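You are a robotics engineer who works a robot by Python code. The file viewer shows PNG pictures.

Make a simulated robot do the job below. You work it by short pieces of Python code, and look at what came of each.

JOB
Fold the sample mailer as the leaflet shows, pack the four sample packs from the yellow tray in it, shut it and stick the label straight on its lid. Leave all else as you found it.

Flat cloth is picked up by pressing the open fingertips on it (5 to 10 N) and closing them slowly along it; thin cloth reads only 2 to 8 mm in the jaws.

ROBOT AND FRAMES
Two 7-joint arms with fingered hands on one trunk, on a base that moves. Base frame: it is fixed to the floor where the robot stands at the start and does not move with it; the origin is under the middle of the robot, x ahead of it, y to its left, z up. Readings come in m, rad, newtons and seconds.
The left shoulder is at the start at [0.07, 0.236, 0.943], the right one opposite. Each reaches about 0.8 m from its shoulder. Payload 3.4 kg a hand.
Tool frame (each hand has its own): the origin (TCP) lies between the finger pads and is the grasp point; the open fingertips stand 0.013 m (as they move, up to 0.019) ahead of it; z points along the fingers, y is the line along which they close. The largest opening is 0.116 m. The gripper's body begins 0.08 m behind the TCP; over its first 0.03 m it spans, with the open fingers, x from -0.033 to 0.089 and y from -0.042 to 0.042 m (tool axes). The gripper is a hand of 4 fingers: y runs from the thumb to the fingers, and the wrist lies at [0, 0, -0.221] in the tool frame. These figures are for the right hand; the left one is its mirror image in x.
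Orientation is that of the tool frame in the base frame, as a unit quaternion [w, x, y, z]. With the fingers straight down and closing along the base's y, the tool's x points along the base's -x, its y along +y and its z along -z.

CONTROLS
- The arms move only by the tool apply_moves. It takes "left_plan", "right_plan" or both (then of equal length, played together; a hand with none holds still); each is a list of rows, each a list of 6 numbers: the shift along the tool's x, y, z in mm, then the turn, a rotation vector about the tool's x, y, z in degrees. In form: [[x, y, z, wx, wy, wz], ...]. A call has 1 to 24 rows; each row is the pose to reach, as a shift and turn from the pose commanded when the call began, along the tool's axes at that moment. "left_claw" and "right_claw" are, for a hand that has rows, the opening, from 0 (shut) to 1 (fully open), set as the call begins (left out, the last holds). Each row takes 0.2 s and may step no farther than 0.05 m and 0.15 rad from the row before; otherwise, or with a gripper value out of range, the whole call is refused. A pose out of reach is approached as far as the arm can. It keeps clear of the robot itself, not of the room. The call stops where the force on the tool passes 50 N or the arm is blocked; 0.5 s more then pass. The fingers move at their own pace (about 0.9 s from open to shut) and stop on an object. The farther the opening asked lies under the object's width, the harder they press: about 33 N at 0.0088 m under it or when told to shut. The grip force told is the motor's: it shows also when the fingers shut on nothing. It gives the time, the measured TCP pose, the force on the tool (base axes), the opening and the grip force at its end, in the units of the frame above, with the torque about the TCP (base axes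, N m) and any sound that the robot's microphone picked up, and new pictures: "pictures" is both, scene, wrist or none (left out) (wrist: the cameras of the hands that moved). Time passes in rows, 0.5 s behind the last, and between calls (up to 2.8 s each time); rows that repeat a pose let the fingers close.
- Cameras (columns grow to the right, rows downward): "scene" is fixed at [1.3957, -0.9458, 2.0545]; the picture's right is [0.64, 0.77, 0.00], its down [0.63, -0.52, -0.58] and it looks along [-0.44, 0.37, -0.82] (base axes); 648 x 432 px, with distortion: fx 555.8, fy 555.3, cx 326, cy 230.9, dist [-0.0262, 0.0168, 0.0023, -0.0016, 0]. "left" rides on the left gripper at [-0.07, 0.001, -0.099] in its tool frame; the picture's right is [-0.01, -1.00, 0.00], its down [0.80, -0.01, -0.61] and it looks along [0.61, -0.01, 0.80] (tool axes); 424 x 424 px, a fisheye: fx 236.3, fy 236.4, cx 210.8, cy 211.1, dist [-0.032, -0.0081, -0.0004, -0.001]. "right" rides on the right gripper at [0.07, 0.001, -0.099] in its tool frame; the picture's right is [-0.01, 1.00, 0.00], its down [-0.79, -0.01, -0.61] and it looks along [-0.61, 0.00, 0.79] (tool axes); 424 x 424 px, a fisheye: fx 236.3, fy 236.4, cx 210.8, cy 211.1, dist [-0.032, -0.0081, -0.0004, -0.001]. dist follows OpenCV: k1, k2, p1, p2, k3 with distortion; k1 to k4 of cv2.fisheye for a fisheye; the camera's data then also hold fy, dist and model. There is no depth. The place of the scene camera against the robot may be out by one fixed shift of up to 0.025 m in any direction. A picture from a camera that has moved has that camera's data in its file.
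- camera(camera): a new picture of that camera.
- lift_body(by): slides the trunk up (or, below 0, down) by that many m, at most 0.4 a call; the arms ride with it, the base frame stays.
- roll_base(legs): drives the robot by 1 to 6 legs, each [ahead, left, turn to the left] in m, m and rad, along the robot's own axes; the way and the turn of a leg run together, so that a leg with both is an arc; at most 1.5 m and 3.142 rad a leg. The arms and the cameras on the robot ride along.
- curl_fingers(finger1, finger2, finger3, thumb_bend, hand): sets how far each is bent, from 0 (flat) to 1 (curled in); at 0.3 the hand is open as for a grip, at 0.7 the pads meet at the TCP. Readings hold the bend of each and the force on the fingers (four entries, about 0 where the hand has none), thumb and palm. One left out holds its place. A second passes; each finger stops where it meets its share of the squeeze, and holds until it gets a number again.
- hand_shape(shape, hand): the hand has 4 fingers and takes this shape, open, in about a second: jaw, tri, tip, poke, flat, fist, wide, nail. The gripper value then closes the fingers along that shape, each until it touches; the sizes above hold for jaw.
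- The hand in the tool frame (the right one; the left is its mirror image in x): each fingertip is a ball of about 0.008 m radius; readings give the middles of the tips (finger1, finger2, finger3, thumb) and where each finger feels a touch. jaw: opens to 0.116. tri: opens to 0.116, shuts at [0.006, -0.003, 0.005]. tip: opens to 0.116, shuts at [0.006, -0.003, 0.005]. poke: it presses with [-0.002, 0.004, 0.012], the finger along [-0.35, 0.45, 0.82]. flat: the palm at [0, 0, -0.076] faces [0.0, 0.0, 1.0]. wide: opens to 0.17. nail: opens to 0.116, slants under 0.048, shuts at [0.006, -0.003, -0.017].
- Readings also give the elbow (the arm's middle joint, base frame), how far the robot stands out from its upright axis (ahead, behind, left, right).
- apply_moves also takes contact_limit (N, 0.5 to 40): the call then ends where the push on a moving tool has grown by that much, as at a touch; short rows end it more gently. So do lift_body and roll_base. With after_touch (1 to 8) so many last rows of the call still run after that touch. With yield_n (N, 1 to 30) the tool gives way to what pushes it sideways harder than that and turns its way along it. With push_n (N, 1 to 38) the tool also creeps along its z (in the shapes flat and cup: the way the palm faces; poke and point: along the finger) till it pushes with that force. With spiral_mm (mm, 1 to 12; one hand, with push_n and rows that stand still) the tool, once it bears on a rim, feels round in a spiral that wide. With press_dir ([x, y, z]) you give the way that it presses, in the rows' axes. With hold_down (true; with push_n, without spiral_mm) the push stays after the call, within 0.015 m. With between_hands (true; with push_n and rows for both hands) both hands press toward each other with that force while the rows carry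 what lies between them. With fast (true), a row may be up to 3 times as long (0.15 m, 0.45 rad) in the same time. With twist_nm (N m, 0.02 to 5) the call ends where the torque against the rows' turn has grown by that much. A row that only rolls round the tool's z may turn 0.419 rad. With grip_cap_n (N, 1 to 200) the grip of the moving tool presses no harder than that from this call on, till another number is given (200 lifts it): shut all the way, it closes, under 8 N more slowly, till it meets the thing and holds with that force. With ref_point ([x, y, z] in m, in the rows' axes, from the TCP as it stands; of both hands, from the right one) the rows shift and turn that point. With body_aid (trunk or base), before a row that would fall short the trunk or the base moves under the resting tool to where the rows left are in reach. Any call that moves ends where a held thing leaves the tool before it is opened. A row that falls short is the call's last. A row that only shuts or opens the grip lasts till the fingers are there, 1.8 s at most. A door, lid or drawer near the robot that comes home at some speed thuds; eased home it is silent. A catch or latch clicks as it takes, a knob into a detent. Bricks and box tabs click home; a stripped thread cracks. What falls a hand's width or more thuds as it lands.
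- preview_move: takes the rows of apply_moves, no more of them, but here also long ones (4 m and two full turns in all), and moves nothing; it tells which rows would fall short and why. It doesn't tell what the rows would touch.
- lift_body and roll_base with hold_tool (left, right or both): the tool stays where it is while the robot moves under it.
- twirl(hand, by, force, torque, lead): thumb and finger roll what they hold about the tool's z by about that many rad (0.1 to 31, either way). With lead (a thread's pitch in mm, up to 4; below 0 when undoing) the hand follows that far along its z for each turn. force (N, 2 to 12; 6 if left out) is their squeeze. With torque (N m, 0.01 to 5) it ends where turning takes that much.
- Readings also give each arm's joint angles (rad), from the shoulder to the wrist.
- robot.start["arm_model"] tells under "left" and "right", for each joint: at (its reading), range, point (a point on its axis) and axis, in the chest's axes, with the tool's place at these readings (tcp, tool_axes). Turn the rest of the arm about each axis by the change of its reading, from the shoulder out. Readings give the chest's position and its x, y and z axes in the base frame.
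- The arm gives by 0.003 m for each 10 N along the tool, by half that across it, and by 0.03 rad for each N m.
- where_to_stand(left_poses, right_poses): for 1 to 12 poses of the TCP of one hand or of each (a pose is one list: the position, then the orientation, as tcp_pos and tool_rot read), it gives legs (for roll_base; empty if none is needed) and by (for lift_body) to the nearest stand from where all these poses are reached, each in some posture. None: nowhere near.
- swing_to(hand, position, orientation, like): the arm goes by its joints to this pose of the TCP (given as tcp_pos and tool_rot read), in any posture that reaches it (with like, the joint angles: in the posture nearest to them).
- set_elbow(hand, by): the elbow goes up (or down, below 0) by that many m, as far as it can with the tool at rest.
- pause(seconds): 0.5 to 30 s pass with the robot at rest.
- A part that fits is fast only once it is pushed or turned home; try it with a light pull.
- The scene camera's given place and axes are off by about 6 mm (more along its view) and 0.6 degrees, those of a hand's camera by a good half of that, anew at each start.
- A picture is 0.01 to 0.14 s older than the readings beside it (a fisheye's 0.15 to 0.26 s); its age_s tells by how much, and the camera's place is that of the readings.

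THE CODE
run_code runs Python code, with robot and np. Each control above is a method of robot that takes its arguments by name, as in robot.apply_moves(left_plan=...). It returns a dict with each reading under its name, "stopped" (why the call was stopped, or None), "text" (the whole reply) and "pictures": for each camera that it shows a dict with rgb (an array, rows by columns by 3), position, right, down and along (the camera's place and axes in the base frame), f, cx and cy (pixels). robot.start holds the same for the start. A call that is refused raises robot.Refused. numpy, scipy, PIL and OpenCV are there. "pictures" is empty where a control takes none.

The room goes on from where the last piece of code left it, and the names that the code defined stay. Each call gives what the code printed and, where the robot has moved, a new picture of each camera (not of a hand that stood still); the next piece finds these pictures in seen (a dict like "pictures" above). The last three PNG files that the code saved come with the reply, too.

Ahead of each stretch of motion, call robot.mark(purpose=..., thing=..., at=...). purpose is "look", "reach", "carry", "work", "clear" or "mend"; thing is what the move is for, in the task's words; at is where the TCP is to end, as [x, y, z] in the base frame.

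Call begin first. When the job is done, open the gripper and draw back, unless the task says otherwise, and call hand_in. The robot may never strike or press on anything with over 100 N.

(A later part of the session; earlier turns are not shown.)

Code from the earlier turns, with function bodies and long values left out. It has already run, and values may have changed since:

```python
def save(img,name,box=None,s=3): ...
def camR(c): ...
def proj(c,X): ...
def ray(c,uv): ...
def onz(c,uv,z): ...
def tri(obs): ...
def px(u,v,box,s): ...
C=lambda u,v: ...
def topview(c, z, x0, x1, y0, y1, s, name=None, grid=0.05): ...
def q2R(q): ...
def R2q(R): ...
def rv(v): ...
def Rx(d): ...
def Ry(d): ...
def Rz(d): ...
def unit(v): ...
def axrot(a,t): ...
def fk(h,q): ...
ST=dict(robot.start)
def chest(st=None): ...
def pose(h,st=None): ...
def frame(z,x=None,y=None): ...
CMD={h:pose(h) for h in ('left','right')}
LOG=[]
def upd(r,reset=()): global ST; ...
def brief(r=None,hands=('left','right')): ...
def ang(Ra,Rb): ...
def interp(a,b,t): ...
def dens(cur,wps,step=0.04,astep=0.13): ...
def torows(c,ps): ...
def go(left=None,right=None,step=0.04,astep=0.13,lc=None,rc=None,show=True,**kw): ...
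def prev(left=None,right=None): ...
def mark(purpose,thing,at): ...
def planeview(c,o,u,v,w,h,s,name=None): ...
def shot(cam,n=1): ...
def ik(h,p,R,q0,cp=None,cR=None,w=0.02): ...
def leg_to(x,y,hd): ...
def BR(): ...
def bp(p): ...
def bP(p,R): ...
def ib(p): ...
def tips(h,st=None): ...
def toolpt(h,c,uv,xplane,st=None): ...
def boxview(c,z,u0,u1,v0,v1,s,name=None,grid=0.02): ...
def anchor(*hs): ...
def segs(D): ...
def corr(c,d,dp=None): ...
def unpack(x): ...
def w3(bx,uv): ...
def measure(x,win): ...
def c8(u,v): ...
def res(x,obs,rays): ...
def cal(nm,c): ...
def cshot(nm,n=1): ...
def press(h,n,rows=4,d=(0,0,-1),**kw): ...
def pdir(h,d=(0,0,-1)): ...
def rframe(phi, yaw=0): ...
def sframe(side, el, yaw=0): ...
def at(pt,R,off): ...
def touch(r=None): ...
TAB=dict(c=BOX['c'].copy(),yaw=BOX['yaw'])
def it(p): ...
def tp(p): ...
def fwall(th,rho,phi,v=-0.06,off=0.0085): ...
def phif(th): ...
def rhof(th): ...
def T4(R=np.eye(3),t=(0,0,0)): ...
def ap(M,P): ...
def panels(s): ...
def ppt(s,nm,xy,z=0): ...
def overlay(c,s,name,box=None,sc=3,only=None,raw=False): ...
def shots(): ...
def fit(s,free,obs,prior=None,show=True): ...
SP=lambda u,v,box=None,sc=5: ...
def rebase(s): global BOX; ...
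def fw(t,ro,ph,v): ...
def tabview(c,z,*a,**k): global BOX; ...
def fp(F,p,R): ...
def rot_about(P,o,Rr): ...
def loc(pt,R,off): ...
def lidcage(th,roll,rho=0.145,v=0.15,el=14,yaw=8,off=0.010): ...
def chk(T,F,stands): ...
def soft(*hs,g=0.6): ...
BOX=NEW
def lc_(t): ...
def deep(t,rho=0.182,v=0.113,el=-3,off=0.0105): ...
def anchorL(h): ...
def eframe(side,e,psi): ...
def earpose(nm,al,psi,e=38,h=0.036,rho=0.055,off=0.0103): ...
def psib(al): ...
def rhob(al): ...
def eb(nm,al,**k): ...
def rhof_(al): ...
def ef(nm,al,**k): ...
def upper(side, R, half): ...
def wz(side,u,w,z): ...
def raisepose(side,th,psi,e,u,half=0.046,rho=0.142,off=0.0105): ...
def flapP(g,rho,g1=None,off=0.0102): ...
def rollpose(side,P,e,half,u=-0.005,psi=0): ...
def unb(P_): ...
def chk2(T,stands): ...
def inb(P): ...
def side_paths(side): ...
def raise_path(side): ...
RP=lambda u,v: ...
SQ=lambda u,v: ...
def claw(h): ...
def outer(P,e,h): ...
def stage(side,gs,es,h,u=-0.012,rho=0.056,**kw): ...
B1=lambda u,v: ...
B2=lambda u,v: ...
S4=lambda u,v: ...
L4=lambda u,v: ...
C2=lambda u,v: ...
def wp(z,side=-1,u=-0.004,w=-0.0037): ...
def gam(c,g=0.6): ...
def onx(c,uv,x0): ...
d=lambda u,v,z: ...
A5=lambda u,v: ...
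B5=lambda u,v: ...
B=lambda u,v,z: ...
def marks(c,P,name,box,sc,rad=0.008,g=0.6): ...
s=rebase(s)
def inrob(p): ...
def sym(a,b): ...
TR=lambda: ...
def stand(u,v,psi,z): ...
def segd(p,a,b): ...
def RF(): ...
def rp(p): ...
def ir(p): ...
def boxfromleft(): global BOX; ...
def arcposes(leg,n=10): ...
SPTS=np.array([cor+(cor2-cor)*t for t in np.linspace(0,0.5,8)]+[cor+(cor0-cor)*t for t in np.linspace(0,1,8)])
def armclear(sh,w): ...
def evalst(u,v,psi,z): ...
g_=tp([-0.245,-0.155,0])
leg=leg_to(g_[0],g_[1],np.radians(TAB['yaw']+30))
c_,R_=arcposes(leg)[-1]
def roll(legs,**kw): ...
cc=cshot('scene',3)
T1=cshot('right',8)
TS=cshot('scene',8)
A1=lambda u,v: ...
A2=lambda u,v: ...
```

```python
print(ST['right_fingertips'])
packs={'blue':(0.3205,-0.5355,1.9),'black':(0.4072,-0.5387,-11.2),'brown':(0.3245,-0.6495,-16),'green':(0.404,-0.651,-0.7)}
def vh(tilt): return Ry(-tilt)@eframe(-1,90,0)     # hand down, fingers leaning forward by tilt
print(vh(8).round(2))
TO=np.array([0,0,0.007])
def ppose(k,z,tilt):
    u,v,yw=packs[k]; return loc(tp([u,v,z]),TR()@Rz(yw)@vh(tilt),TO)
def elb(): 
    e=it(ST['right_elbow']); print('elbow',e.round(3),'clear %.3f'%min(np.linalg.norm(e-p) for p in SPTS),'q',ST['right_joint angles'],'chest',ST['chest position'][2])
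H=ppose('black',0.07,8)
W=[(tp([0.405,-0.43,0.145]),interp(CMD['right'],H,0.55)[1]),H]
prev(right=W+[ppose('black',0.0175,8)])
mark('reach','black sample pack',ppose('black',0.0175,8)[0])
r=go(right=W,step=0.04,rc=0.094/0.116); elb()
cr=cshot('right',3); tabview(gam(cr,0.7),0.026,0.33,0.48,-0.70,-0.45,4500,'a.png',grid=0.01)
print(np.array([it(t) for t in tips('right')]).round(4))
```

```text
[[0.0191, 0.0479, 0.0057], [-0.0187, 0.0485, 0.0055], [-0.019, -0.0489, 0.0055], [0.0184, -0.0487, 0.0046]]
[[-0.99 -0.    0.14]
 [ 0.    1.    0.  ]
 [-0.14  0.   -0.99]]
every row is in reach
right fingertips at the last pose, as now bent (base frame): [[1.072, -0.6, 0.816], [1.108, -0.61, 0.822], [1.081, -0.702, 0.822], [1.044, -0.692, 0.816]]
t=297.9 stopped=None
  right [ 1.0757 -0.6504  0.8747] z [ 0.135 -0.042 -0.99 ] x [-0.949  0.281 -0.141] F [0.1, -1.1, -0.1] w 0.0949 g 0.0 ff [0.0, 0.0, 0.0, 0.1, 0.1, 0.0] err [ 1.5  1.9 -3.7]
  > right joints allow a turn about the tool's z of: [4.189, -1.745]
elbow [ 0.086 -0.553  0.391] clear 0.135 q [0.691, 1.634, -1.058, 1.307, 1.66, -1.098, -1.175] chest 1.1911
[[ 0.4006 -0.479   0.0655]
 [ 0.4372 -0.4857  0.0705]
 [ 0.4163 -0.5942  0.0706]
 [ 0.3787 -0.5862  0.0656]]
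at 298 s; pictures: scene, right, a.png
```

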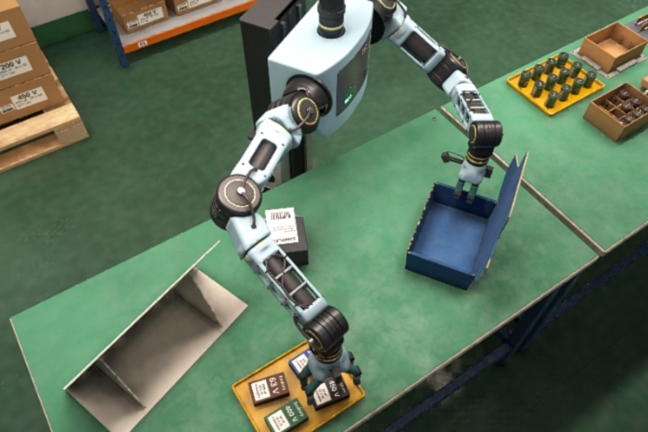

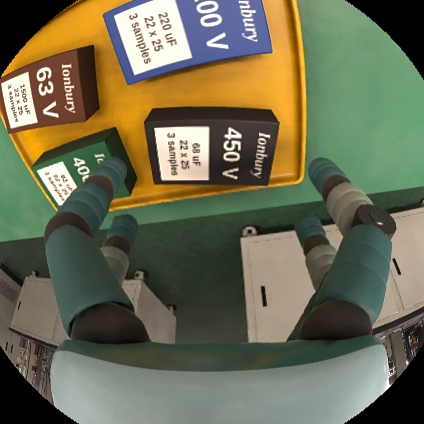

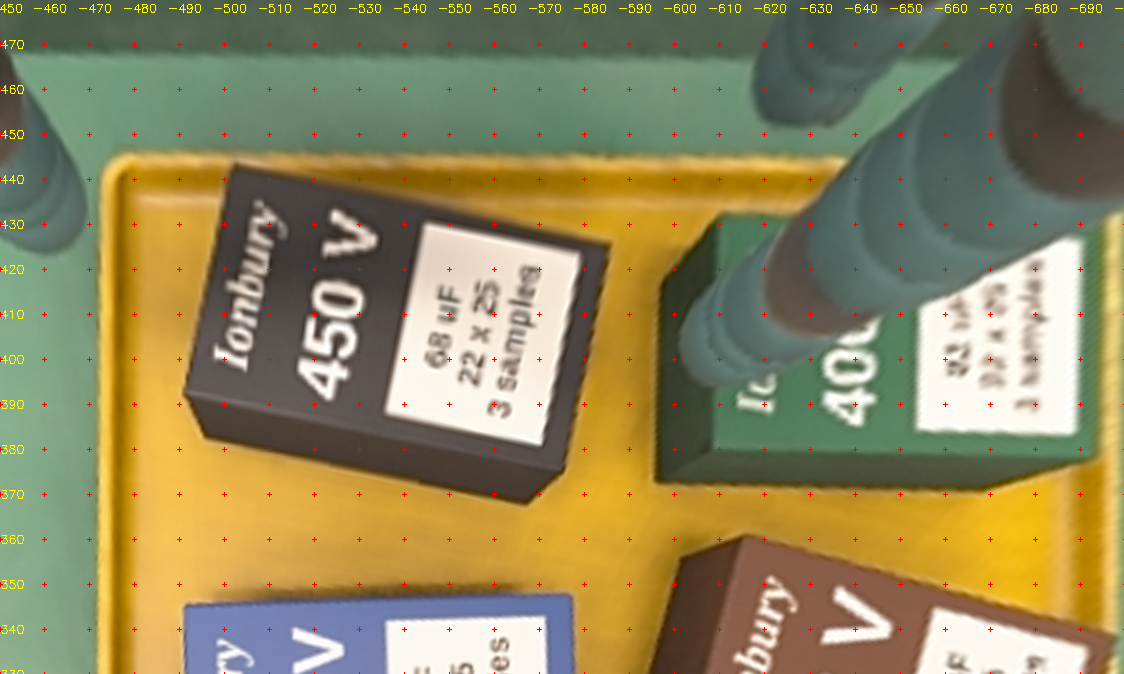

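```python
packs['black']=(0.4085,-0.5386,-11.6); packs['green']=(0.4045,-0.651,-0.9)
TO=np.array([0,0,0.0055])
Gp=ppose('black',0.0175,8)
r=go(right=[ppose('black',0.04,8),Gp],step=[0.02,0.008]); elb()
print(np.array([it(t) for t in tips('right')]).round(4))
r=go(right=[Gp],rc=0.6,grip_cap_n=12)
print(np.array([it(t) for t in tips('right')]).round(4)); touch()
```

```text
t=299.3 stopped=None
  right [ 1.0755 -0.6501  0.823 ] z [ 0.135 -0.04  -0.99 ] x [-0.946  0.291 -0.141] F [-0.6, 0.5, 0.0] w 0.0949 g 0.0 ff [0.7, 0.0, 0.0, 0.1, 0.1, 0.0] err [-0.2  2.3 -1.4]
  > right joints allow a turn about the tool's z of: [4.189, -1.745]
elbow [ 0.097 -0.543  0.369] clear 0.121 q [0.632, 1.538, -1.1, 1.213, 1.658, -0.991, -1.187] chest 1.1911
[[ 0.401  -0.4787  0.014 ]
 [ 0.4375 -0.4857  0.019 ]
 [ 0.4155 -0.594   0.0188]
 [ 0.378  -0.5856  0.0138]]
t=300.3 stopped=None
  right [ 1.0764 -0.651   0.8232] z [ 0.133 -0.04  -0.99 ] x [-0.947  0.291 -0.139] F [0.0, 0.9, -0.9] w 0.0799 g 12.1 ff [9.1, 8.0, 8.6, 0.0, 8.6, 0.1] err [ 0.7  1.4 -1.2]
  > right joints allow a turn about the tool's z of: [4.189, -1.745]
[[ 0.4    -0.4867  0.0141]
 [ 0.4364 -0.4945  0.0191]
 [ 0.4183 -0.5881  0.0201]
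 [ 0.3822 -0.5792  0.0144]]
['left_touch: [[-0.0188, 0.0048, 0.0032], [0.02, 0.0054, 0.0039], [0.0187, -0.0055, 0.0051], [-0.0178, -0.0048, 0.0038]]', 'right_touch: [[0.0188, 0.0417, 0.005], [-0.0173, 0.0422, 0.0056], [-0.0197, -0.0422, 0.006], [0.0177, -0.0422, 0.0046]]']
at 300 s; pictures: scene, right
```

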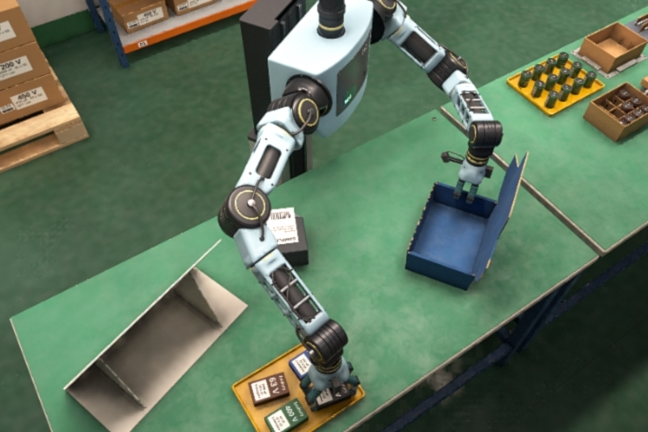

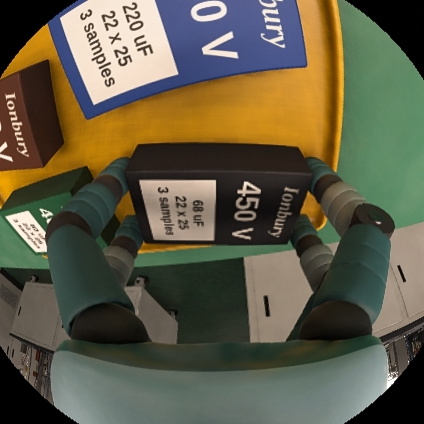

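```python
def bpose(u,v,z,tilt): return loc(B(u,v,z),BR()@vh(tilt),TO)
U0=ppose('black',0.06,8); Hb=bpose(0.008,-0.02,0.125,8)
W=[U0,(tp([0.43,-0.46,0.115]),interp(U0,Hb,0.2)[1]),(B(-0.015,-0.24,0.135),interp(U0,Hb,0.7)[1]),Hb]
prev(right=W+[bpose(0.027,-0.018,0.018,8)])
mark('carry','black sample pack',bpose(0.027,-0.018,0.018,8)[0])
r=go(right=W,step=[0.022,0.04,0.045,0.04]); elb()
cr=cshot('right',3); overlay(gam(cr),s,'a.png',None,2.5,only=['base','sL','sR','pL','pR','f','b','l'])
```

```text
every row is in reach
right fingertips at the last pose, as now bent (base frame): [[0.95, -0.094, 0.815], [0.984, -0.078, 0.82], [1.028, -0.162, 0.82], [0.995, -0.178, 0.815]]
t=304.3 stopped=None
  right [ 0.9721 -0.1388  0.9307] z [ 0.127  0.062 -0.99 ] x [-0.878 -0.457 -0.141] F [-0.7, 0.2, -0.1] w 0.0797 g 11.7 ff [9.1, 8.3, 8.7, 0.1, 8.6, 0.0] err [-0.3  1.3 -1.2]
  > right joints allow a turn about the tool's z of: [3.84, -2.443]
elbow [ 0.192 -0.355  0.297] clear 0.273 q [1.082, 0.684, -1.117, 1.843, 1.115, -1.709, -0.613] chest 1.1918
at 304 s; pictures: scene, right, a.png
```

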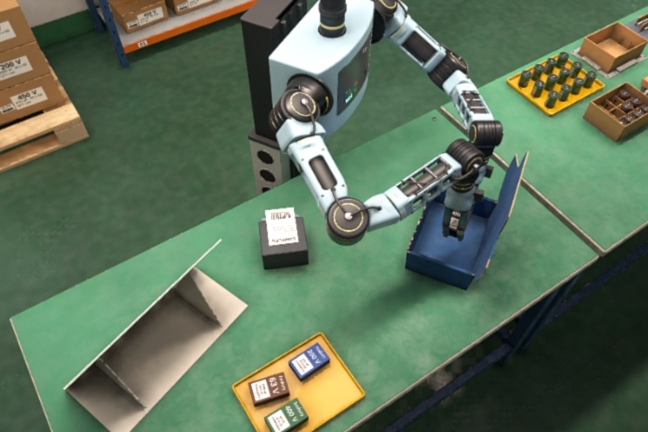

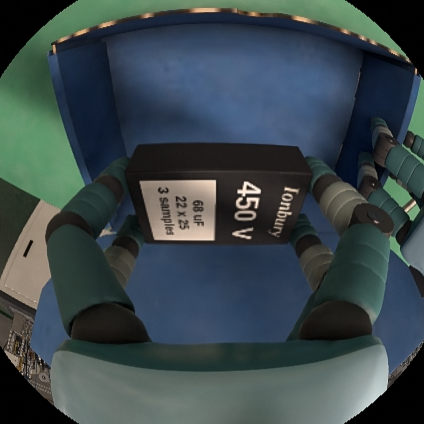

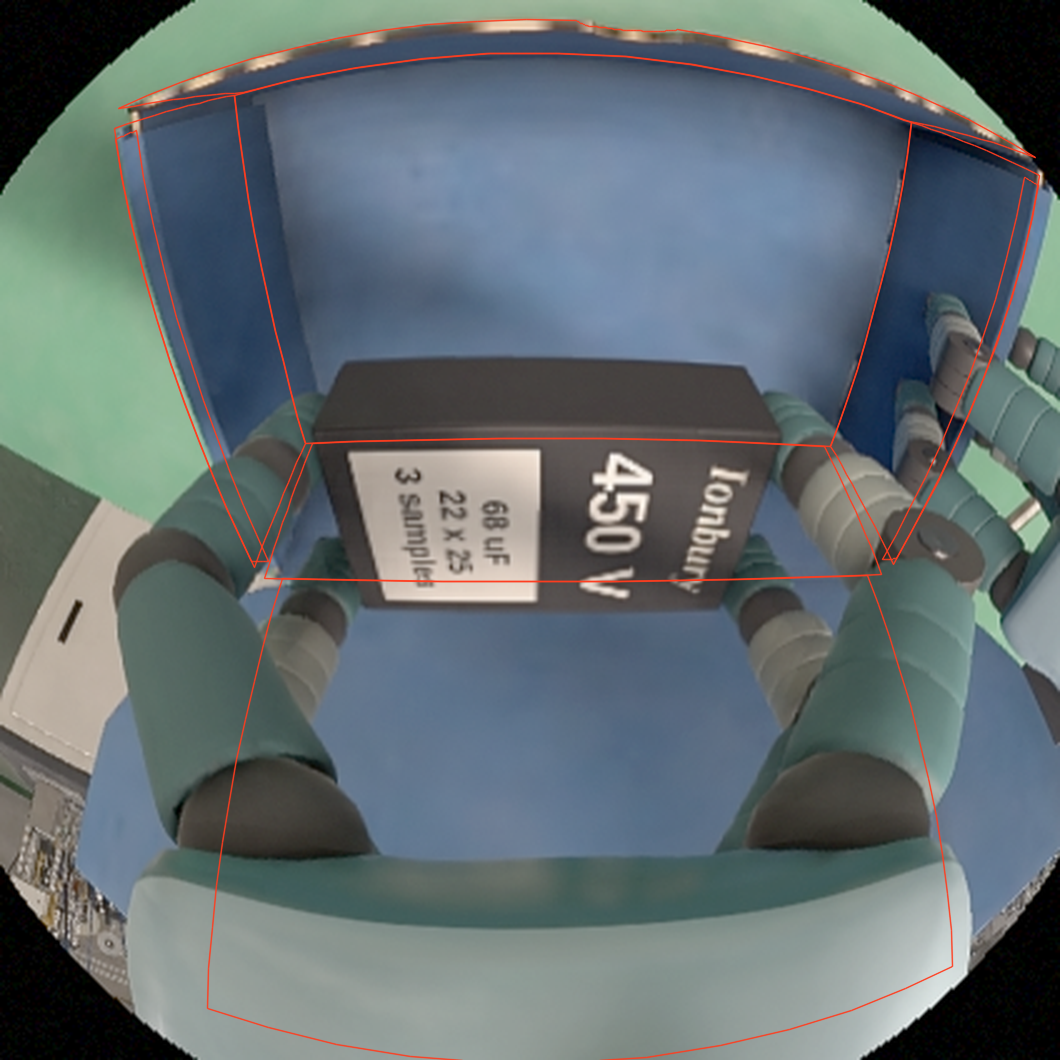

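```python
r=go(right=[bpose(0.024,-0.017,0.05,8),bpose(0.027,-0.017,0.026,8)],step=[0.028,0.014],show=False)
r=go(right=[bpose(0.027,-0.017,0.016,8)],step=0.004,contact_limit=3)
print(np.array([ib(t) for t in tips('right')]).round(4)); brief(r,['left'])
```

```text
t=308.3 stopped=stopped in row 3 (right hand): the force on the tool changed by as much as was asked; the commanded pose now lies on the row's line, as far along as the tool got
  right [ 0.988  -0.1264  0.8223] z [ 0.12   0.064 -0.991] x [-0.879 -0.457 -0.136] F [0.2, -0.5, 0.0] w 0.0814 g 11.7 ff [9.7, 8.7, 8.7, 0.0, 9.4, 0.1] err [0. 0. 0.]
  > right joints allow a turn about the tool's z of: [4.363, -2.443]
  > stopped in row 3 (right hand): the force on the tool changed by as much as was asked; the commanded pose now lies on the row's line, as far along as the tool got
[[ 0.009   0.0326  0.0133]
 [ 0.0463  0.0324  0.0182]
 [ 0.047  -0.0621  0.0184]
 [ 0.009  -0.0619  0.0135]]
t=308.3 stopped=stopped in row 3 (right hand): the force on the tool changed by as much as was asked; the commanded pose now lies on the row's line, as far along as the tool got
  left [ 0.8988 -0.0145  0.8622] z [ 0.048 -0.106 -0.993] x [ 0.89   0.456 -0.005] F [-0.2, -0.3, -1.1] w 0.0061 g 14.3 ff [12.8, 14.9, 15.0, 0.0, 12.7, 0.0] err [-2.1  1.3 -0.3]
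  > right joints allow a turn about the tool's z of: [4.363, -2.443]
  > stopped in row 3 (right hand): the force on the tool changed by as much as was asked; the commanded pose now lies on the row's line, as far along as the tool got
at 308 s; pictures: scene, right
```

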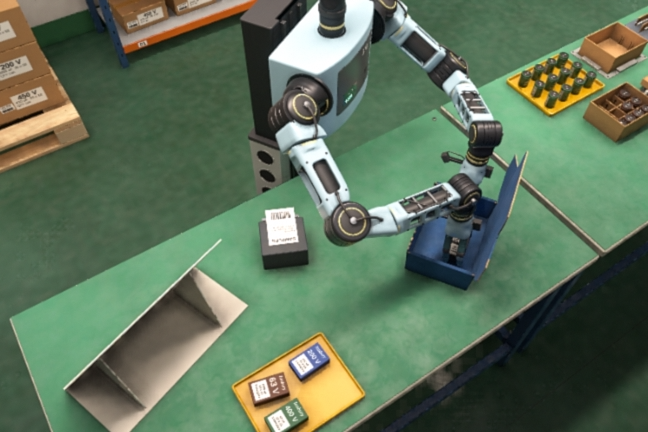

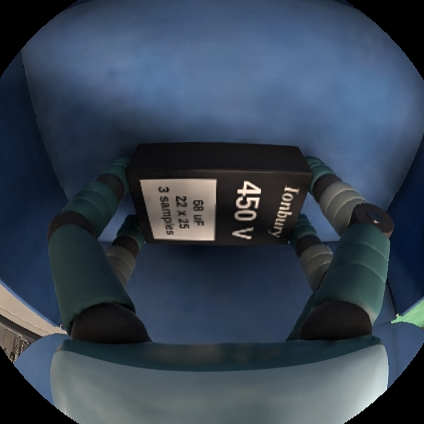

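```python
def shR(): 
    cp,cR=chest(); return it(cp+cR@[0.0673,-0.2357,0])
def pathclear(W,start=None,dz=0):
    ps=dens({'right':start or CMD['right']},{'right':W},0.04,0.13)['right']; out=[]
    for p,R in ps:
        w=it(p-R[:,2]*0.221); c_=armclear(shR()+[0,0,dz],w); out.append('%.3f'%c_ if c_ else 'far')
    print(' '.join(out))
Hg=ppose('green',0.065,10); Hb=bpose(0.008,-0.02,0.12,8)
W=[bpose(0.024,-0.017,0.05,8),Hb,(B(-0.005,-0.22,0.125),interp(Hg,Hb,0.7)[1]),(tp([0.46,-0.42,0.11]),interp(Hg,Hb,0.3)[1]),(tp([0.44,-0.56,0.085]),interp(Hg,Hb,0.1)[1]),Hg,ppose('green',0.0175,10)]
pathclear(W); prev(right=W)
```

```text
0.263 0.261 0.261 0.242 0.223 0.203 0.184 0.166 0.151 0.136 0.124 0.117 0.114 0.115 0.122 0.107 0.096 0.089 0.086 0.076 0.070 0.067 0.070 0.074
every row is in reach
right fingertips at the last pose, as now bent (base frame): [[1.047, -0.715, 0.816], [1.084, -0.721, 0.823], [1.073, -0.814, 0.823], [1.036, -0.81, 0.816]]
at 308 s; pictures: scene
```

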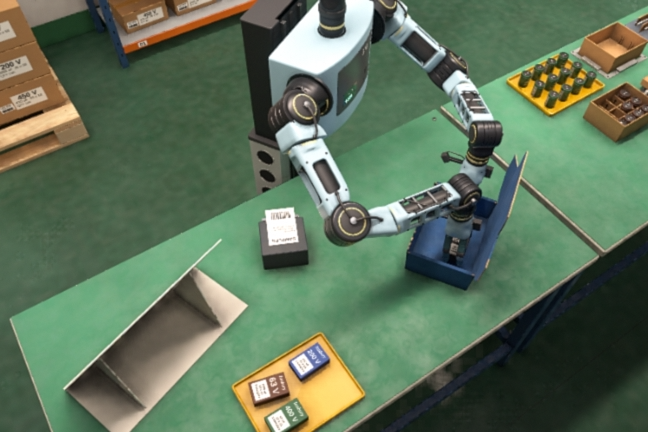

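```python
Hg=ppose('green',0.065,8)
mark('clear','black sample pack',Hb[0])
r=go(right=[CMD['right'],bpose(0.026,-0.017,0.03,8),bpose(0.022,-0.017,0.06,8),Hb],step=[0.04,0.008,0.03,0.035],rc=0.095/0.116,show=False)
mark('reach','green sample pack',ppose('green',0.0175,8)[0])
r=go(right=[(B(-0.005,-0.22,0.125),interp(Hg,Hb,0.7)[1]),(tp([0.46,-0.42,0.11]),interp(Hg,Hb,0.3)[1]),(tp([0.435,-0.565,0.085]),interp(Hg,Hb,0.08)[1])],step=0.045); elb()
pathclear([Hg,ppose('green',0.0175,8)]); prev(right=[Hg,ppose('green',0.0175,8)])
cr=cshot('right',3); tabview(gam(cr,0.7),0.027,0.27,0.46,-0.72,-0.47,4500,'a.png',grid=0.01)
```

```text
t=314.5 stopped=None
  right [ 1.0976 -0.6828  0.8879] z [ 0.149 -0.005 -0.989] x [-0.986  0.07  -0.149] F [-0.6, 0.3, -0.4] w 0.0968 g 0.1 ff [0.0, 0.0, 0.0, 0.1, 0.0, 0.0] err [-2.5 -1.3  1.4]
  > right joints allow a turn about the tool's z of: [4.538, -1.396]
elbow [ 0.099 -0.544  0.378] clear 0.129 q [0.63, 1.538, -0.887, 1.056, 1.681, -1.182, -1.583] chest 1.1923
0.078 0.074 0.074 0.077 0.082
every row is in reach
right fingertips at the last pose, as now bent (base frame): [[1.048, -0.708, 0.817], [1.085, -0.713, 0.822], [1.072, -0.822, 0.822], [1.035, -0.818, 0.817]]
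at 315 s; pictures: scene, right, a.png
```

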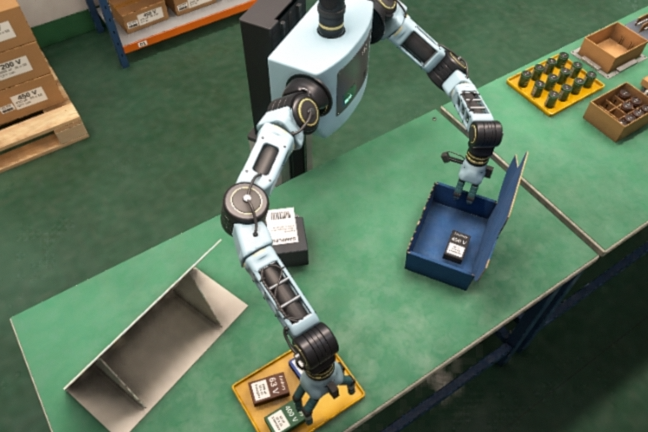

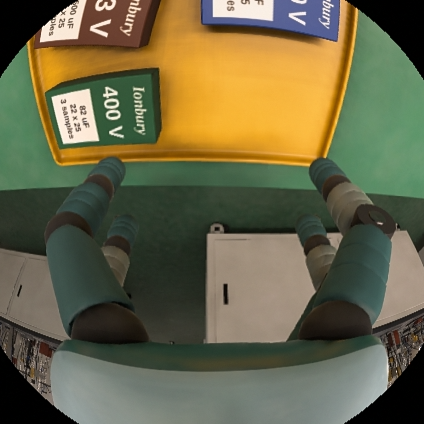

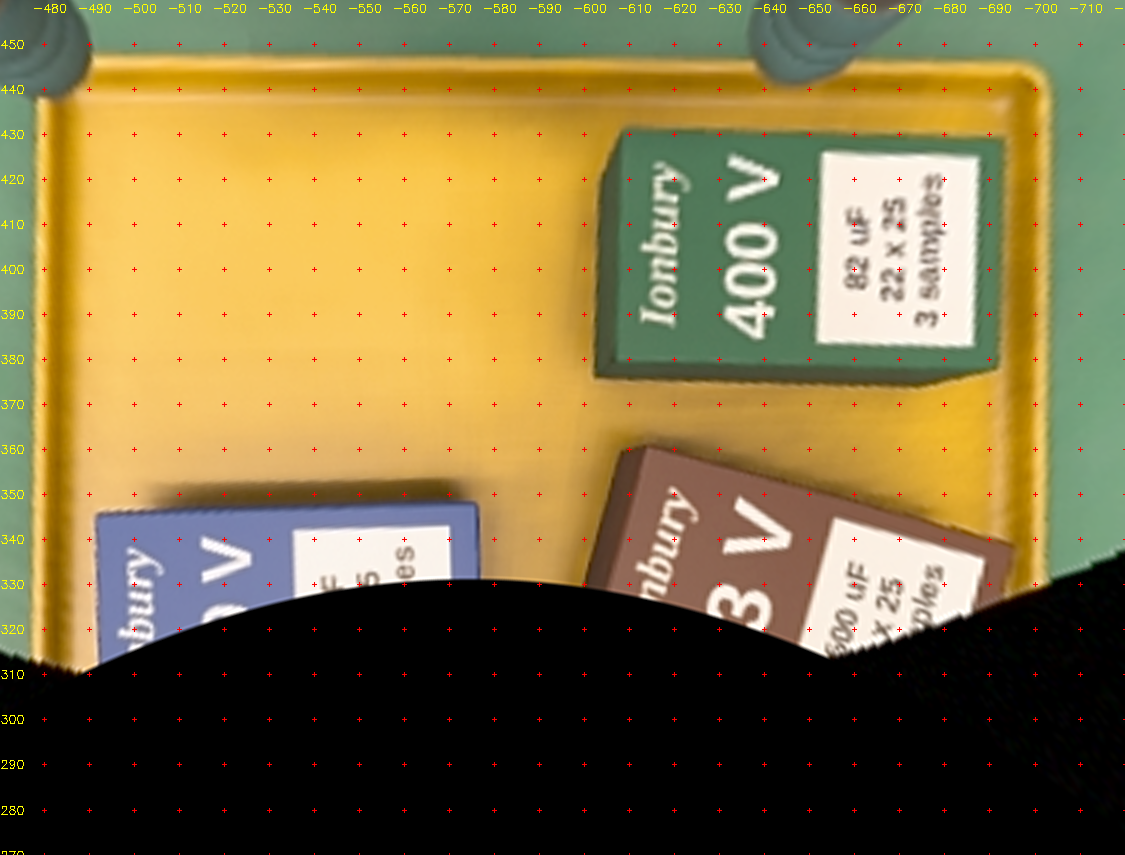

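```python
packs['green']=(0.4045,-0.650,-1.3); packs['blue']=(0.321,-0.535,1.6); packs['brown']=(0.325,-0.648,-15.4)
Gp=ppose('green',0.0178,8)
r=go(right=[ppose('green',0.06,8),ppose('green',0.04,8),Gp],step=[0.033,0.012,0.008],show=True); elb()
print(np.array([it(t) for t in tips('right')]).round(4))
if not r['stopped'] and np.linalg.norm(r['right_contact_force'])<4:
    r=go(right=[Gp],rc=0.6,grip_cap_n=12)
    print(np.array([it(t) for t in tips('right')]).round(4)); touch()
```

```text
t=317.4 stopped=None
  right [ 1.0593 -0.7648  0.8245] z [ 0.143 -0.019 -0.99 ] x [-0.982  0.123 -0.144] F [-0.6, -0.4, 0.3] w 0.0946 g 0.0 ff [0.0, 0.0, 0.1, 0.1, 0.0, 0.0] err [-1.3 -1.8 -0.2]
  > right joints allow a turn about the tool's z of: [4.887, -1.047]
elbow [ 0.106 -0.534  0.349] clear 0.112 q [0.497, 1.456, -0.969, 0.714, 1.918, -1.049, -1.878] chest 1.1923
[[ 0.3863 -0.5967  0.0154]
 [ 0.4228 -0.5971  0.0205]
 [ 0.421  -0.7076  0.0217]
 [ 0.3842 -0.7074  0.0158]]
t=318.4 stopped=None
  right [ 1.0591 -0.7651  0.8242] z [ 0.143 -0.017 -0.99 ] x [-0.982  0.123 -0.144] F [-0.1, 0.7, -0.3] w 0.0806 g 12.4 ff [8.9, 8.7, 8.5, 0.0, 8.9, 0.0] err [-1.5 -2.1 -0.5]
  > right joints allow a turn about the tool's z of: [4.887, -1.047]
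[[ 0.3849 -0.6032  0.0147]
 [ 0.4226 -0.6052  0.0201]
 [ 0.4207 -0.7     0.0202]
 [ 0.3841 -0.698   0.0155]]
['left_touch: [[-0.0197, 0.005, 0.0033], [0.0185, 0.0048, 0.0045], [0.0185, -0.0055, 0.0047], [-0.0178, -0.0046, 0.0049]]', 'right_touch: [[0.0199, 0.0433, 0.0053], [-0.0186, 0.0417, 0.0046], [-0.0186, -0.0416, 0.005], [0.0184, -0.0425, 0.0042]]']
at 318 s; pictures: scene, right
```

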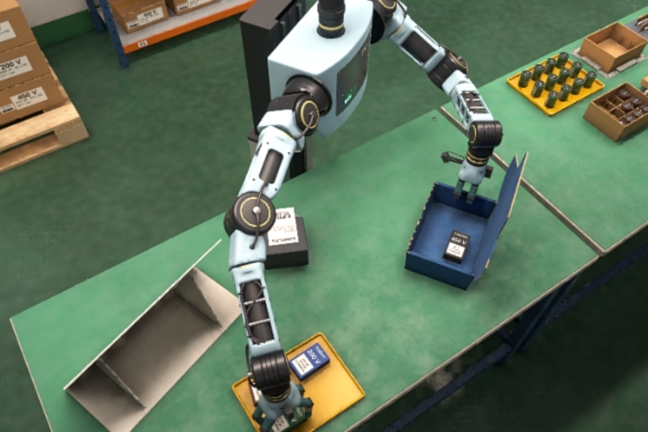

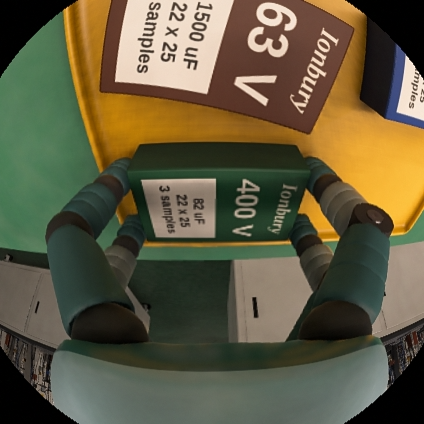

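```python
U0=ppose('green',0.06,8); Hb=bpose(0.012,-0.02,0.125,8)
W=[U0,(tp([0.435,-0.565,0.095]),interp(U0,Hb,0.08)[1]),(tp([0.45,-0.42,0.12]),interp(U0,Hb,0.3)[1]),(B(-0.01,-0.22,0.135),interp(U0,Hb,0.7)[1]),Hb,bpose(0.025,-0.017,0.075,8),bpose(0.027,-0.017,0.051,8)]
mark('carry','green sample pack',bpose(0.027,-0.017,0.042,8)[0])
r=go(right=W,step=[0.022,0.04,0.045,0.045,0.042,0.026,0.013],show=True); elb()
if not r['stopped']:
    r=go(right=[bpose(0.027,-0.017,0.039,8)],step=0.004,contact_limit=3)
print(np.array([ib(t) for t in tips('right')]).round(4))
```

```text
t=324.4 stopped=None
  right [ 0.9868 -0.1287  0.8561] z [ 0.128  0.064 -0.99 ] x [-0.881 -0.451 -0.143] F [0.7, 0.5, -1.2] w 0.0808 g 12.1 ff [8.7, 8.7, 8.4, 0.1, 9.0, 0.0] err [-1.2  0.  -1.8]
  > right joints allow a turn about the tool's z of: [4.363, -2.443]
elbow [ 0.176 -0.344  0.256] clear 0.274 q [0.915, 0.607, -1.094, 1.691, 0.939, -1.59, -0.707] chest 1.1931
t=325.7 stopped=stopped in row 3 (right hand): the force on the tool changed by as much as was asked; the commanded pose now lies on the row's line, as far along as the tool got
  right [ 0.9865 -0.1287  0.8499] z [ 0.128  0.064 -0.99 ] x [-0.881 -0.451 -0.143] F [1.2, 0.2, 1.1] w 0.0808 g 12.2 ff [9.3, 8.6, 8.7, 0.0, 9.3, 0.1] err [0. 0. 0.]
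  > right joints allow a turn about the tool's z of: [4.363, -2.443]
  > stopped in row 3 (right hand): the force on the tool changed by as much as was asked; the commanded pose now lies on the row's line, as far along as the tool got
[[ 0.0063  0.0323  0.0403]
 [ 0.044   0.0312  0.0457]
 [ 0.0443 -0.0636  0.046 ]
 [ 0.0077 -0.0625  0.0413]]
at 326 s; pictures: scene, right
```

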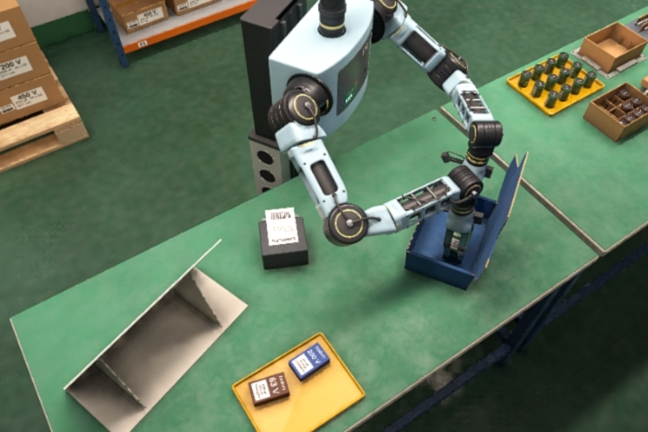

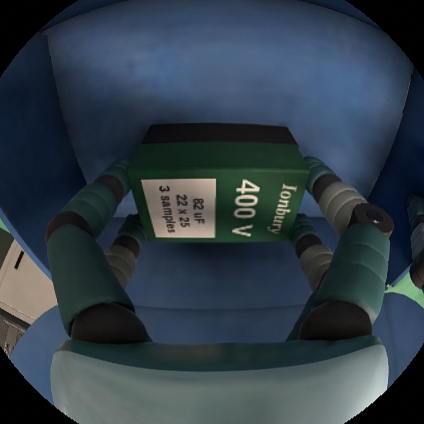

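```python
mark('clear','green sample pack',CMD['right'][0]+[0,0,0.1])
r=go(right=[CMD['right']],rc=0.095/0.116,show=False)
def lift(by,hold=None):
    kw=dict(hold_tool=hold) if hold else {}
    r=upd(robot.lift_body(by=by,**kw)); LOG.append(r)
    for h in('left','right'):
        if hold in(h,'both'): continue
        CMD[h]=(CMD[h][0]+[0,0,by],CMD[h][1])
    brief(r); print(ST['chest position']); return r
r=lift(0.10,'left'); elb()
Hp=ppose('blue',0.06,0)
W=[(B(-0.03,-0.22,0.135),interp(Hp,CMD['right'],0.7)[1]),(tp([0.385,-0.42,0.11]),interp(Hp,CMD['right'],0.25)[1]),Hp,ppose('blue',0.0175,0)]
pathclear(W); prev(right=W)
```

```text
t=328.9 stopped=None
  left [ 0.8991 -0.014   0.8611] z [ 0.048 -0.104 -0.993] x [ 0.89   0.455 -0.005] F [0.0, 0.3, -1.4] w 0.0059 g 15.1 ff [12.7, 14.8, 14.5, 0.0, 12.9, 0.0] err [-1.8  1.8 -1.4]
  right [ 0.9877 -0.1284  0.9491] z [ 0.128  0.064 -0.99 ] x [-0.881 -0.451 -0.143] F [-0.8, -0.3, 0.8] w 0.0963 g 0.1 ff [0.1, 0.1, 0.0, 0.0, 0.1, 0.0] err [ 1.2  0.3 -0.8]
[0.4709, -0.204, 1.2938]
elbow [ 0.175 -0.344  0.354] clear 0.288 q [0.908, 0.602, -1.101, 1.676, 0.93, -1.574, -0.71] chest 1.2938
0.256 0.231 0.208 0.188 0.169 0.153 0.141 0.132 0.126 0.123 0.121 0.123 0.111 0.104 0.096 0.087 0.086 0.086
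every row is in reach
right fingertips at the last pose, as now bent (base frame): [[0.976, -0.584, 0.819], [1.014, -0.587, 0.82], [1.006, -0.697, 0.82], [0.969, -0.695, 0.819]]
at 329 s; pictures: scene, right
```

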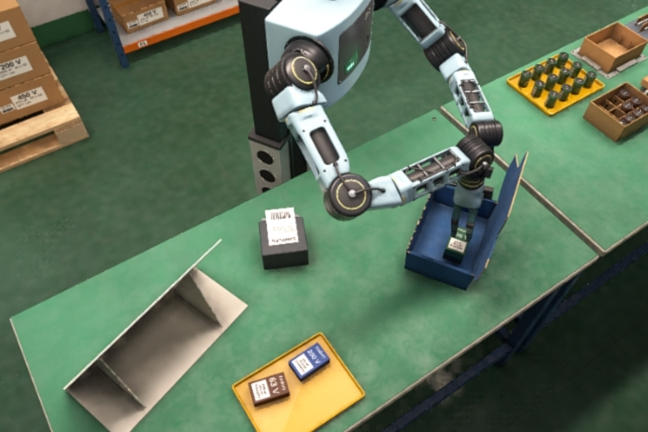

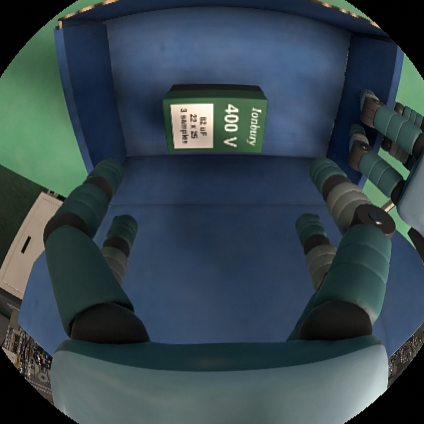

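```python
packs['blue']=(0.321,-0.5345,1.6)
Gp=ppose('blue',0.0175,0); Hp=ppose('blue',0.06,0)
mark('reach','blue sample pack',Gp[0])
W=[(B(-0.03,-0.22,0.135),interp(Hp,CMD['right'],0.7)[1]),(tp([0.36,-0.44,0.105]),interp(Hp,CMD['right'],0.2)[1]),Hp,ppose('blue',0.04,0)]
r=go(right=W,step=[0.045,0.045,0.03,0.01]); elb()
T=np.array([it(t) for t in tips('right')]); print(T.round(4),T.mean(0).round(4))
cr=cshot('right',2); tabview(gam(cr,0.7),0.027,0.27,0.38,-0.72,-0.47,4500,'a.png',grid=0.01)
```

```text
t=333.4 stopped=None
  right [ 0.9903 -0.64    0.8471] z [ 0.004 -0.004 -1.   ] x [-0.997  0.072 -0.004] F [0.8, -0.3, -0.1] w 0.0963 g 0.0 ff [0.1, 0.0, 0.1, 0.1, 0.1, 0.0] err [ 0.6 -0.1  0.1]
  > right joints allow a turn about the tool's z of: [4.363, -1.571]
elbow [ 0.088 -0.55   0.475] clear 0.217 q [0.288, 1.571, -1.059, 1.333, 1.789, -0.82, -1.398] chest 1.2919
[[ 0.3009 -0.479   0.0411]
 [ 0.3386 -0.4791  0.0398]
 [ 0.3423 -0.5885  0.0411]
 [ 0.3057 -0.591   0.0404]] [ 0.3219 -0.5344  0.0406]
at 333 s; pictures: scene, right, a.png
```

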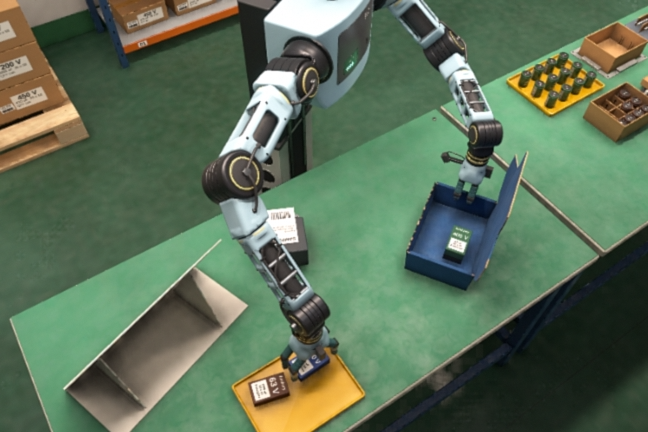

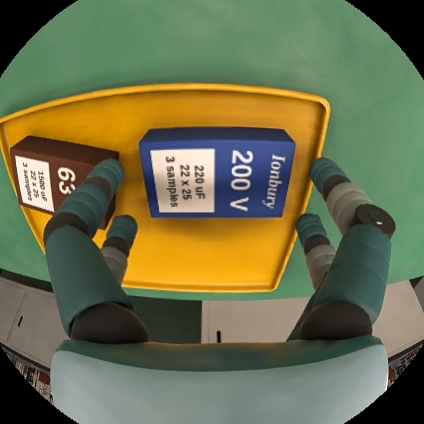

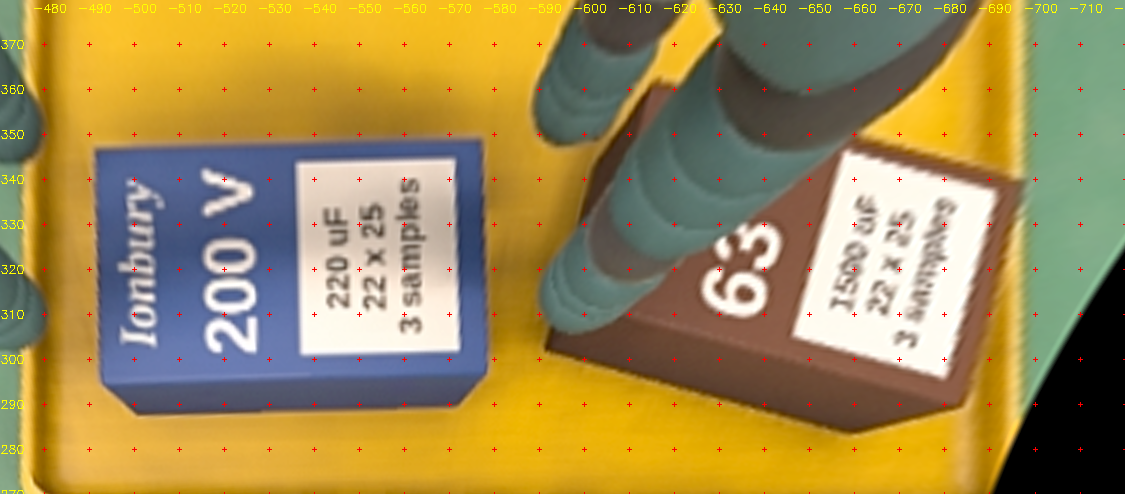

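```python
packs['brown']=(0.3258,-0.649,-15.4)
r=go(right=[Gp],step=0.008,show=False)
ok=(not r['stopped']) and np.linalg.norm(r['right_contact_force'])<4
if ok:
    r=go(right=[Gp],rc=0.6,grip_cap_n=12); ok=abs(r['right_gripper_width']-0.0805)<0.003
if ok:
    U0=ppose('blue',0.06,0); Hb=bpose(-0.033,-0.02,0.125,0)
    W=[U0,(tp([0.345,-0.44,0.115]),interp(U0,Hb,0.25)[1]),(B(-0.06,-0.20,0.135),interp(U0,Hb,0.75)[1]),Hb,bpose(-0.034,-0.017,0.08,0),bpose(-0.034,-0.017,0.05,0),bpose(-0.033,-0.017,0.026,0)]
    mark('carry','blue sample pack',bpose(-0.033,-0.017,0.018,0)[0])
    r=go(right=W,step=[0.022,0.04,0.045,0.042,0.024,0.016,0.013]); elb()
    if not r['stopped'] and np.linalg.norm(r['right_contact_force'])<4:
        r=go(right=[bpose(-0.033,-0.017,0.015,0)],step=0.004,contact_limit=3)
print(np.array([ib(t) for t in tips('right')]).round(4))
```

```text
t=335.6 stopped=None
  right [ 0.9903 -0.64    0.8269] z [ 0.006 -0.002 -1.   ] x [-0.997  0.072 -0.006] F [0.1, 0.8, 0.8] w 0.0802 g 12.1 ff [9.7, 9.6, 9.0, 0.0, 10.1, 0.2] err [ 0.6 -0.1  2.4]
  > right joints allow a turn about the tool's z of: [4.363, -1.571]
t=340.3 stopped=None
  right [ 0.9381 -0.1538  0.8335] z [-0.     0.002 -1.   ] x [-0.89  -0.455 -0.   ] F [0.7, -0.5, -1.7] w 0.0797 g 11.8 ff [9.7, 9.6, 9.4, 0.1, 9.9, 0.0] err [2.8 2.  0.5]
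  > right joints allow a turn about the tool's z of: [4.363, -2.443]
elbow [ 0.143 -0.345  0.31 ] clear 0.265 q [0.705, 0.567, -1.157, 1.548, 0.866, -1.438, -0.749] chest 1.2913
t=341.6 stopped=stopped in row 3 (right hand): the force on the tool changed by as much as was asked; the commanded pose now lies on the row's line, as far along as the tool got
  right [ 0.9378 -0.1552  0.8243] z [ 0.003  0.003 -1.   ] x [-0.89  -0.455 -0.004] F [0.0, -0.2, 0.5] w 0.0798 g 11.9 ff [9.8, 9.7, 9.9, 0.0, 10.0, 0.0] err [0. 0. 0.]
  > right joints allow a turn about the tool's z of: [4.363, -2.443]
  > stopped in row 3 (right hand): the force on the tool changed by as much as was asked; the commanded pose now lies on the row's line, as far along as the tool got
[[-0.0494  0.0306  0.0175]
 [-0.0111  0.031   0.0175]
 [-0.0114 -0.0635  0.017 ]
 [-0.0485 -0.0636  0.0181]]
at 342 s; pictures: scene, right
```

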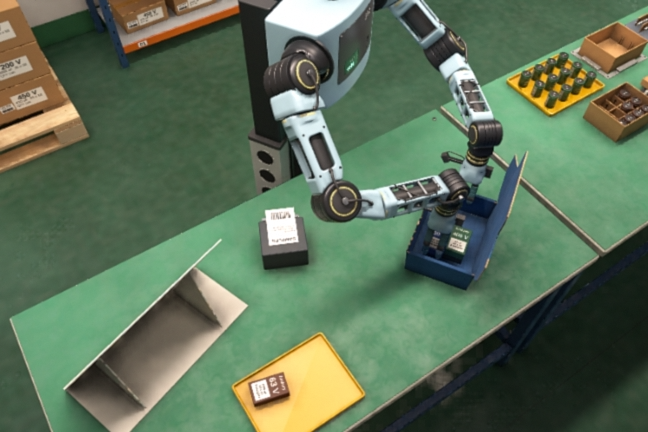

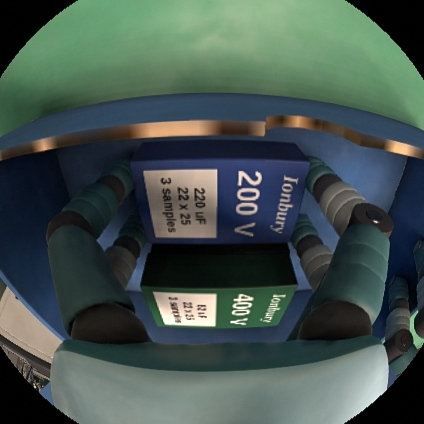

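```python
anchor('right')
Hb=bpose(-0.033,-0.02,0.12,0); Hp=ppose('brown',0.06,3); Gp=ppose('brown',0.0175,3)
W=[(B(-0.06,-0.20,0.125),interp(Hp,Hb,0.75)[1]),(tp([0.37,-0.45,0.11]),interp(Hp,Hb,0.3)[1]),(tp([0.335,-0.62,0.075]),interp(Hp,Hb,0.05)[1]),ppose('brown',0.045,3),Gp]
pathclear(W,Hb); prev(right=[Hb]+W)
mark('clear','blue sample pack',Hb[0])
r=go(right=[CMD['right'],bpose(-0.031,-0.0165,0.03,0),bpose(-0.032,-0.017,0.06,0),Hb],step=[0.04,0.008,0.03,0.035],rc=0.095/0.116,show=False)
mark('reach','brown sample pack',Gp[0])
r=go(right=W,step=[0.045,0.045,0.042,0.022,0.009]); elb()
T=np.array([it(t) for t in tips('right')]); print(T.round(4),T.mean(0).round(4))
ok=(not r['stopped']) and np.linalg.norm(r['right_contact_force'])<4
if ok:
    r=go(right=[Gp],rc=0.6,grip_cap_n=12); touch()
```

```text
0.230 0.205 0.184 0.164 0.147 0.131 0.120 0.113 0.109 0.108 0.109 0.104 0.099 0.094 0.088 0.083 0.079 0.082
every row is in reach
right fingertips at the last pose, as now bent (base frame): [[0.983, -0.704, 0.821], [1.018, -0.717, 0.823], [0.985, -0.805, 0.823], [0.95, -0.792, 0.821]]
t=349.5 stopped=None
  right [ 0.983  -0.7548  0.8271] z [ 0.047 -0.021 -0.999] x [-0.933  0.357 -0.051] F [-0.4, -0.6, 0.5] w 0.0971 g 0.0 ff [0.1, 0.0, 0.1, 0.1, 0.0, 0.0] err [ 0.1 -0.6  2.6]
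  > right joints allow a turn about the tool's z of: [4.538, -1.396]
elbow [ 0.096 -0.544  0.431] clear 0.177 q [0.19, 1.436, -1.052, 0.841, 2.131, -0.812, -1.639] chest 1.2913
[[ 0.3225 -0.5902  0.0189]
 [ 0.3591 -0.601   0.0215]
 [ 0.329  -0.7088  0.0215]
 [ 0.2939 -0.6986  0.02  ]] [ 0.3261 -0.6496  0.0205]
t=351.5 stopped=None
  right [ 0.983  -0.7553  0.8276] z [ 0.047 -0.023 -0.999] x [-0.933  0.357 -0.052] F [0.7, 0.4, 0.0] w 0.0813 g 11.4 ff [8.9, 9.2, 8.6, 0.1, 9.6, 0.1] err [ 0.1 -1.1  3.1]
  > right joints allow a turn about the tool's z of: [4.538, -1.396]
['left_touch: [[-0.0196, 0.0047, 0.0033], [0.0192, 0.0041, 0.0044], [0.0187, -0.0052, 0.0057], [-0.0175, -0.0049, 0.0055]]', 'right_touch: [[0.0184, 0.043, 0.0053], [-0.0191, 0.0415, 0.0055], [-0.02, -0.0416, 0.005], [0.0188, -0.041, 0.0056]]']
at 351 s; pictures: scene, right
```

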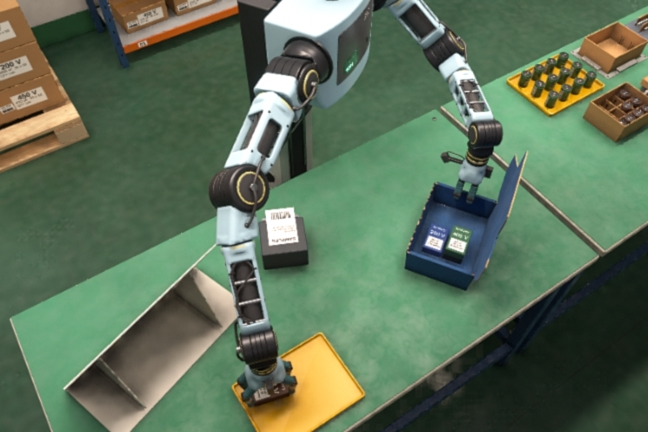

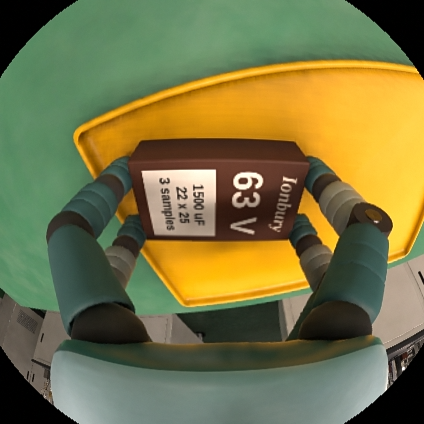

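```python
U0=ppose('brown',0.06,3); Hb=bpose(-0.034,-0.02,0.125,3)
W=[U0,(tp([0.36,-0.45,0.118]),interp(U0,Hb,0.3)[1]),(B(-0.06,-0.20,0.135),interp(U0,Hb,0.75)[1]),Hb,bpose(-0.034,-0.018,0.08,3),bpose(-0.033,-0.0175,0.054,3)]
mark('carry','brown sample pack',bpose(-0.033,-0.017,0.045,3)[0])
r=go(right=W,step=[0.022,0.042,0.045,0.042,0.024,0.013]); elb()
if not r['stopped'] and np.linalg.norm(r['right_contact_force'])<4:
    r=go(right=[bpose(-0.033,-0.0175,0.040,3)],step=0.004,contact_limit=3)
print(np.array([ib(t) for t in tips('right')]).round(4))
```

```text
t=357.2 stopped=None
  right [ 0.9341 -0.1562  0.8611] z [ 0.052  0.023 -0.998] x [-0.886 -0.46  -0.057] F [1.4, -1.0, -0.3] w 0.0812 g 12.7 ff [8.7, 8.9, 8.4, 0.0, 9.4, 0.0] err [-1.2  0.2  0.1]
  > right joints allow a turn about the tool's z of: [4.363, -2.443]
elbow [ 0.14 -0.36  0.31] clear 0.250 q [0.668, 0.613, -1.086, 1.696, 0.815, -1.506, -0.714] chest 1.2905
t=358.8 stopped=stopped in row 4 (right hand): the force on the tool changed by as much as was asked; the commanded pose now lies on the row's line, as far along as the tool got
  right [ 0.9344 -0.1576  0.8501] z [ 0.048  0.024 -0.999] x [-0.887 -0.458 -0.053] F [0.1, -0.3, 0.9] w 0.0808 g 11.1 ff [9.0, 9.1, 8.7, 0.0, 9.4, 0.0] err [0. 0. 0.]
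  > right joints allow a turn about the tool's z of: [4.363, -2.443]
  > stopped in row 4 (right hand): the force on the tool changed by as much as was asked; the commanded pose now lies on the row's line, as far along as the tool got
[[-0.0536  0.0297  0.043 ]
 [-0.0159  0.03    0.0442]
 [-0.0148 -0.0651  0.0439]
 [-0.0529 -0.0648  0.0427]]
at 359 s; pictures: scene, right
```

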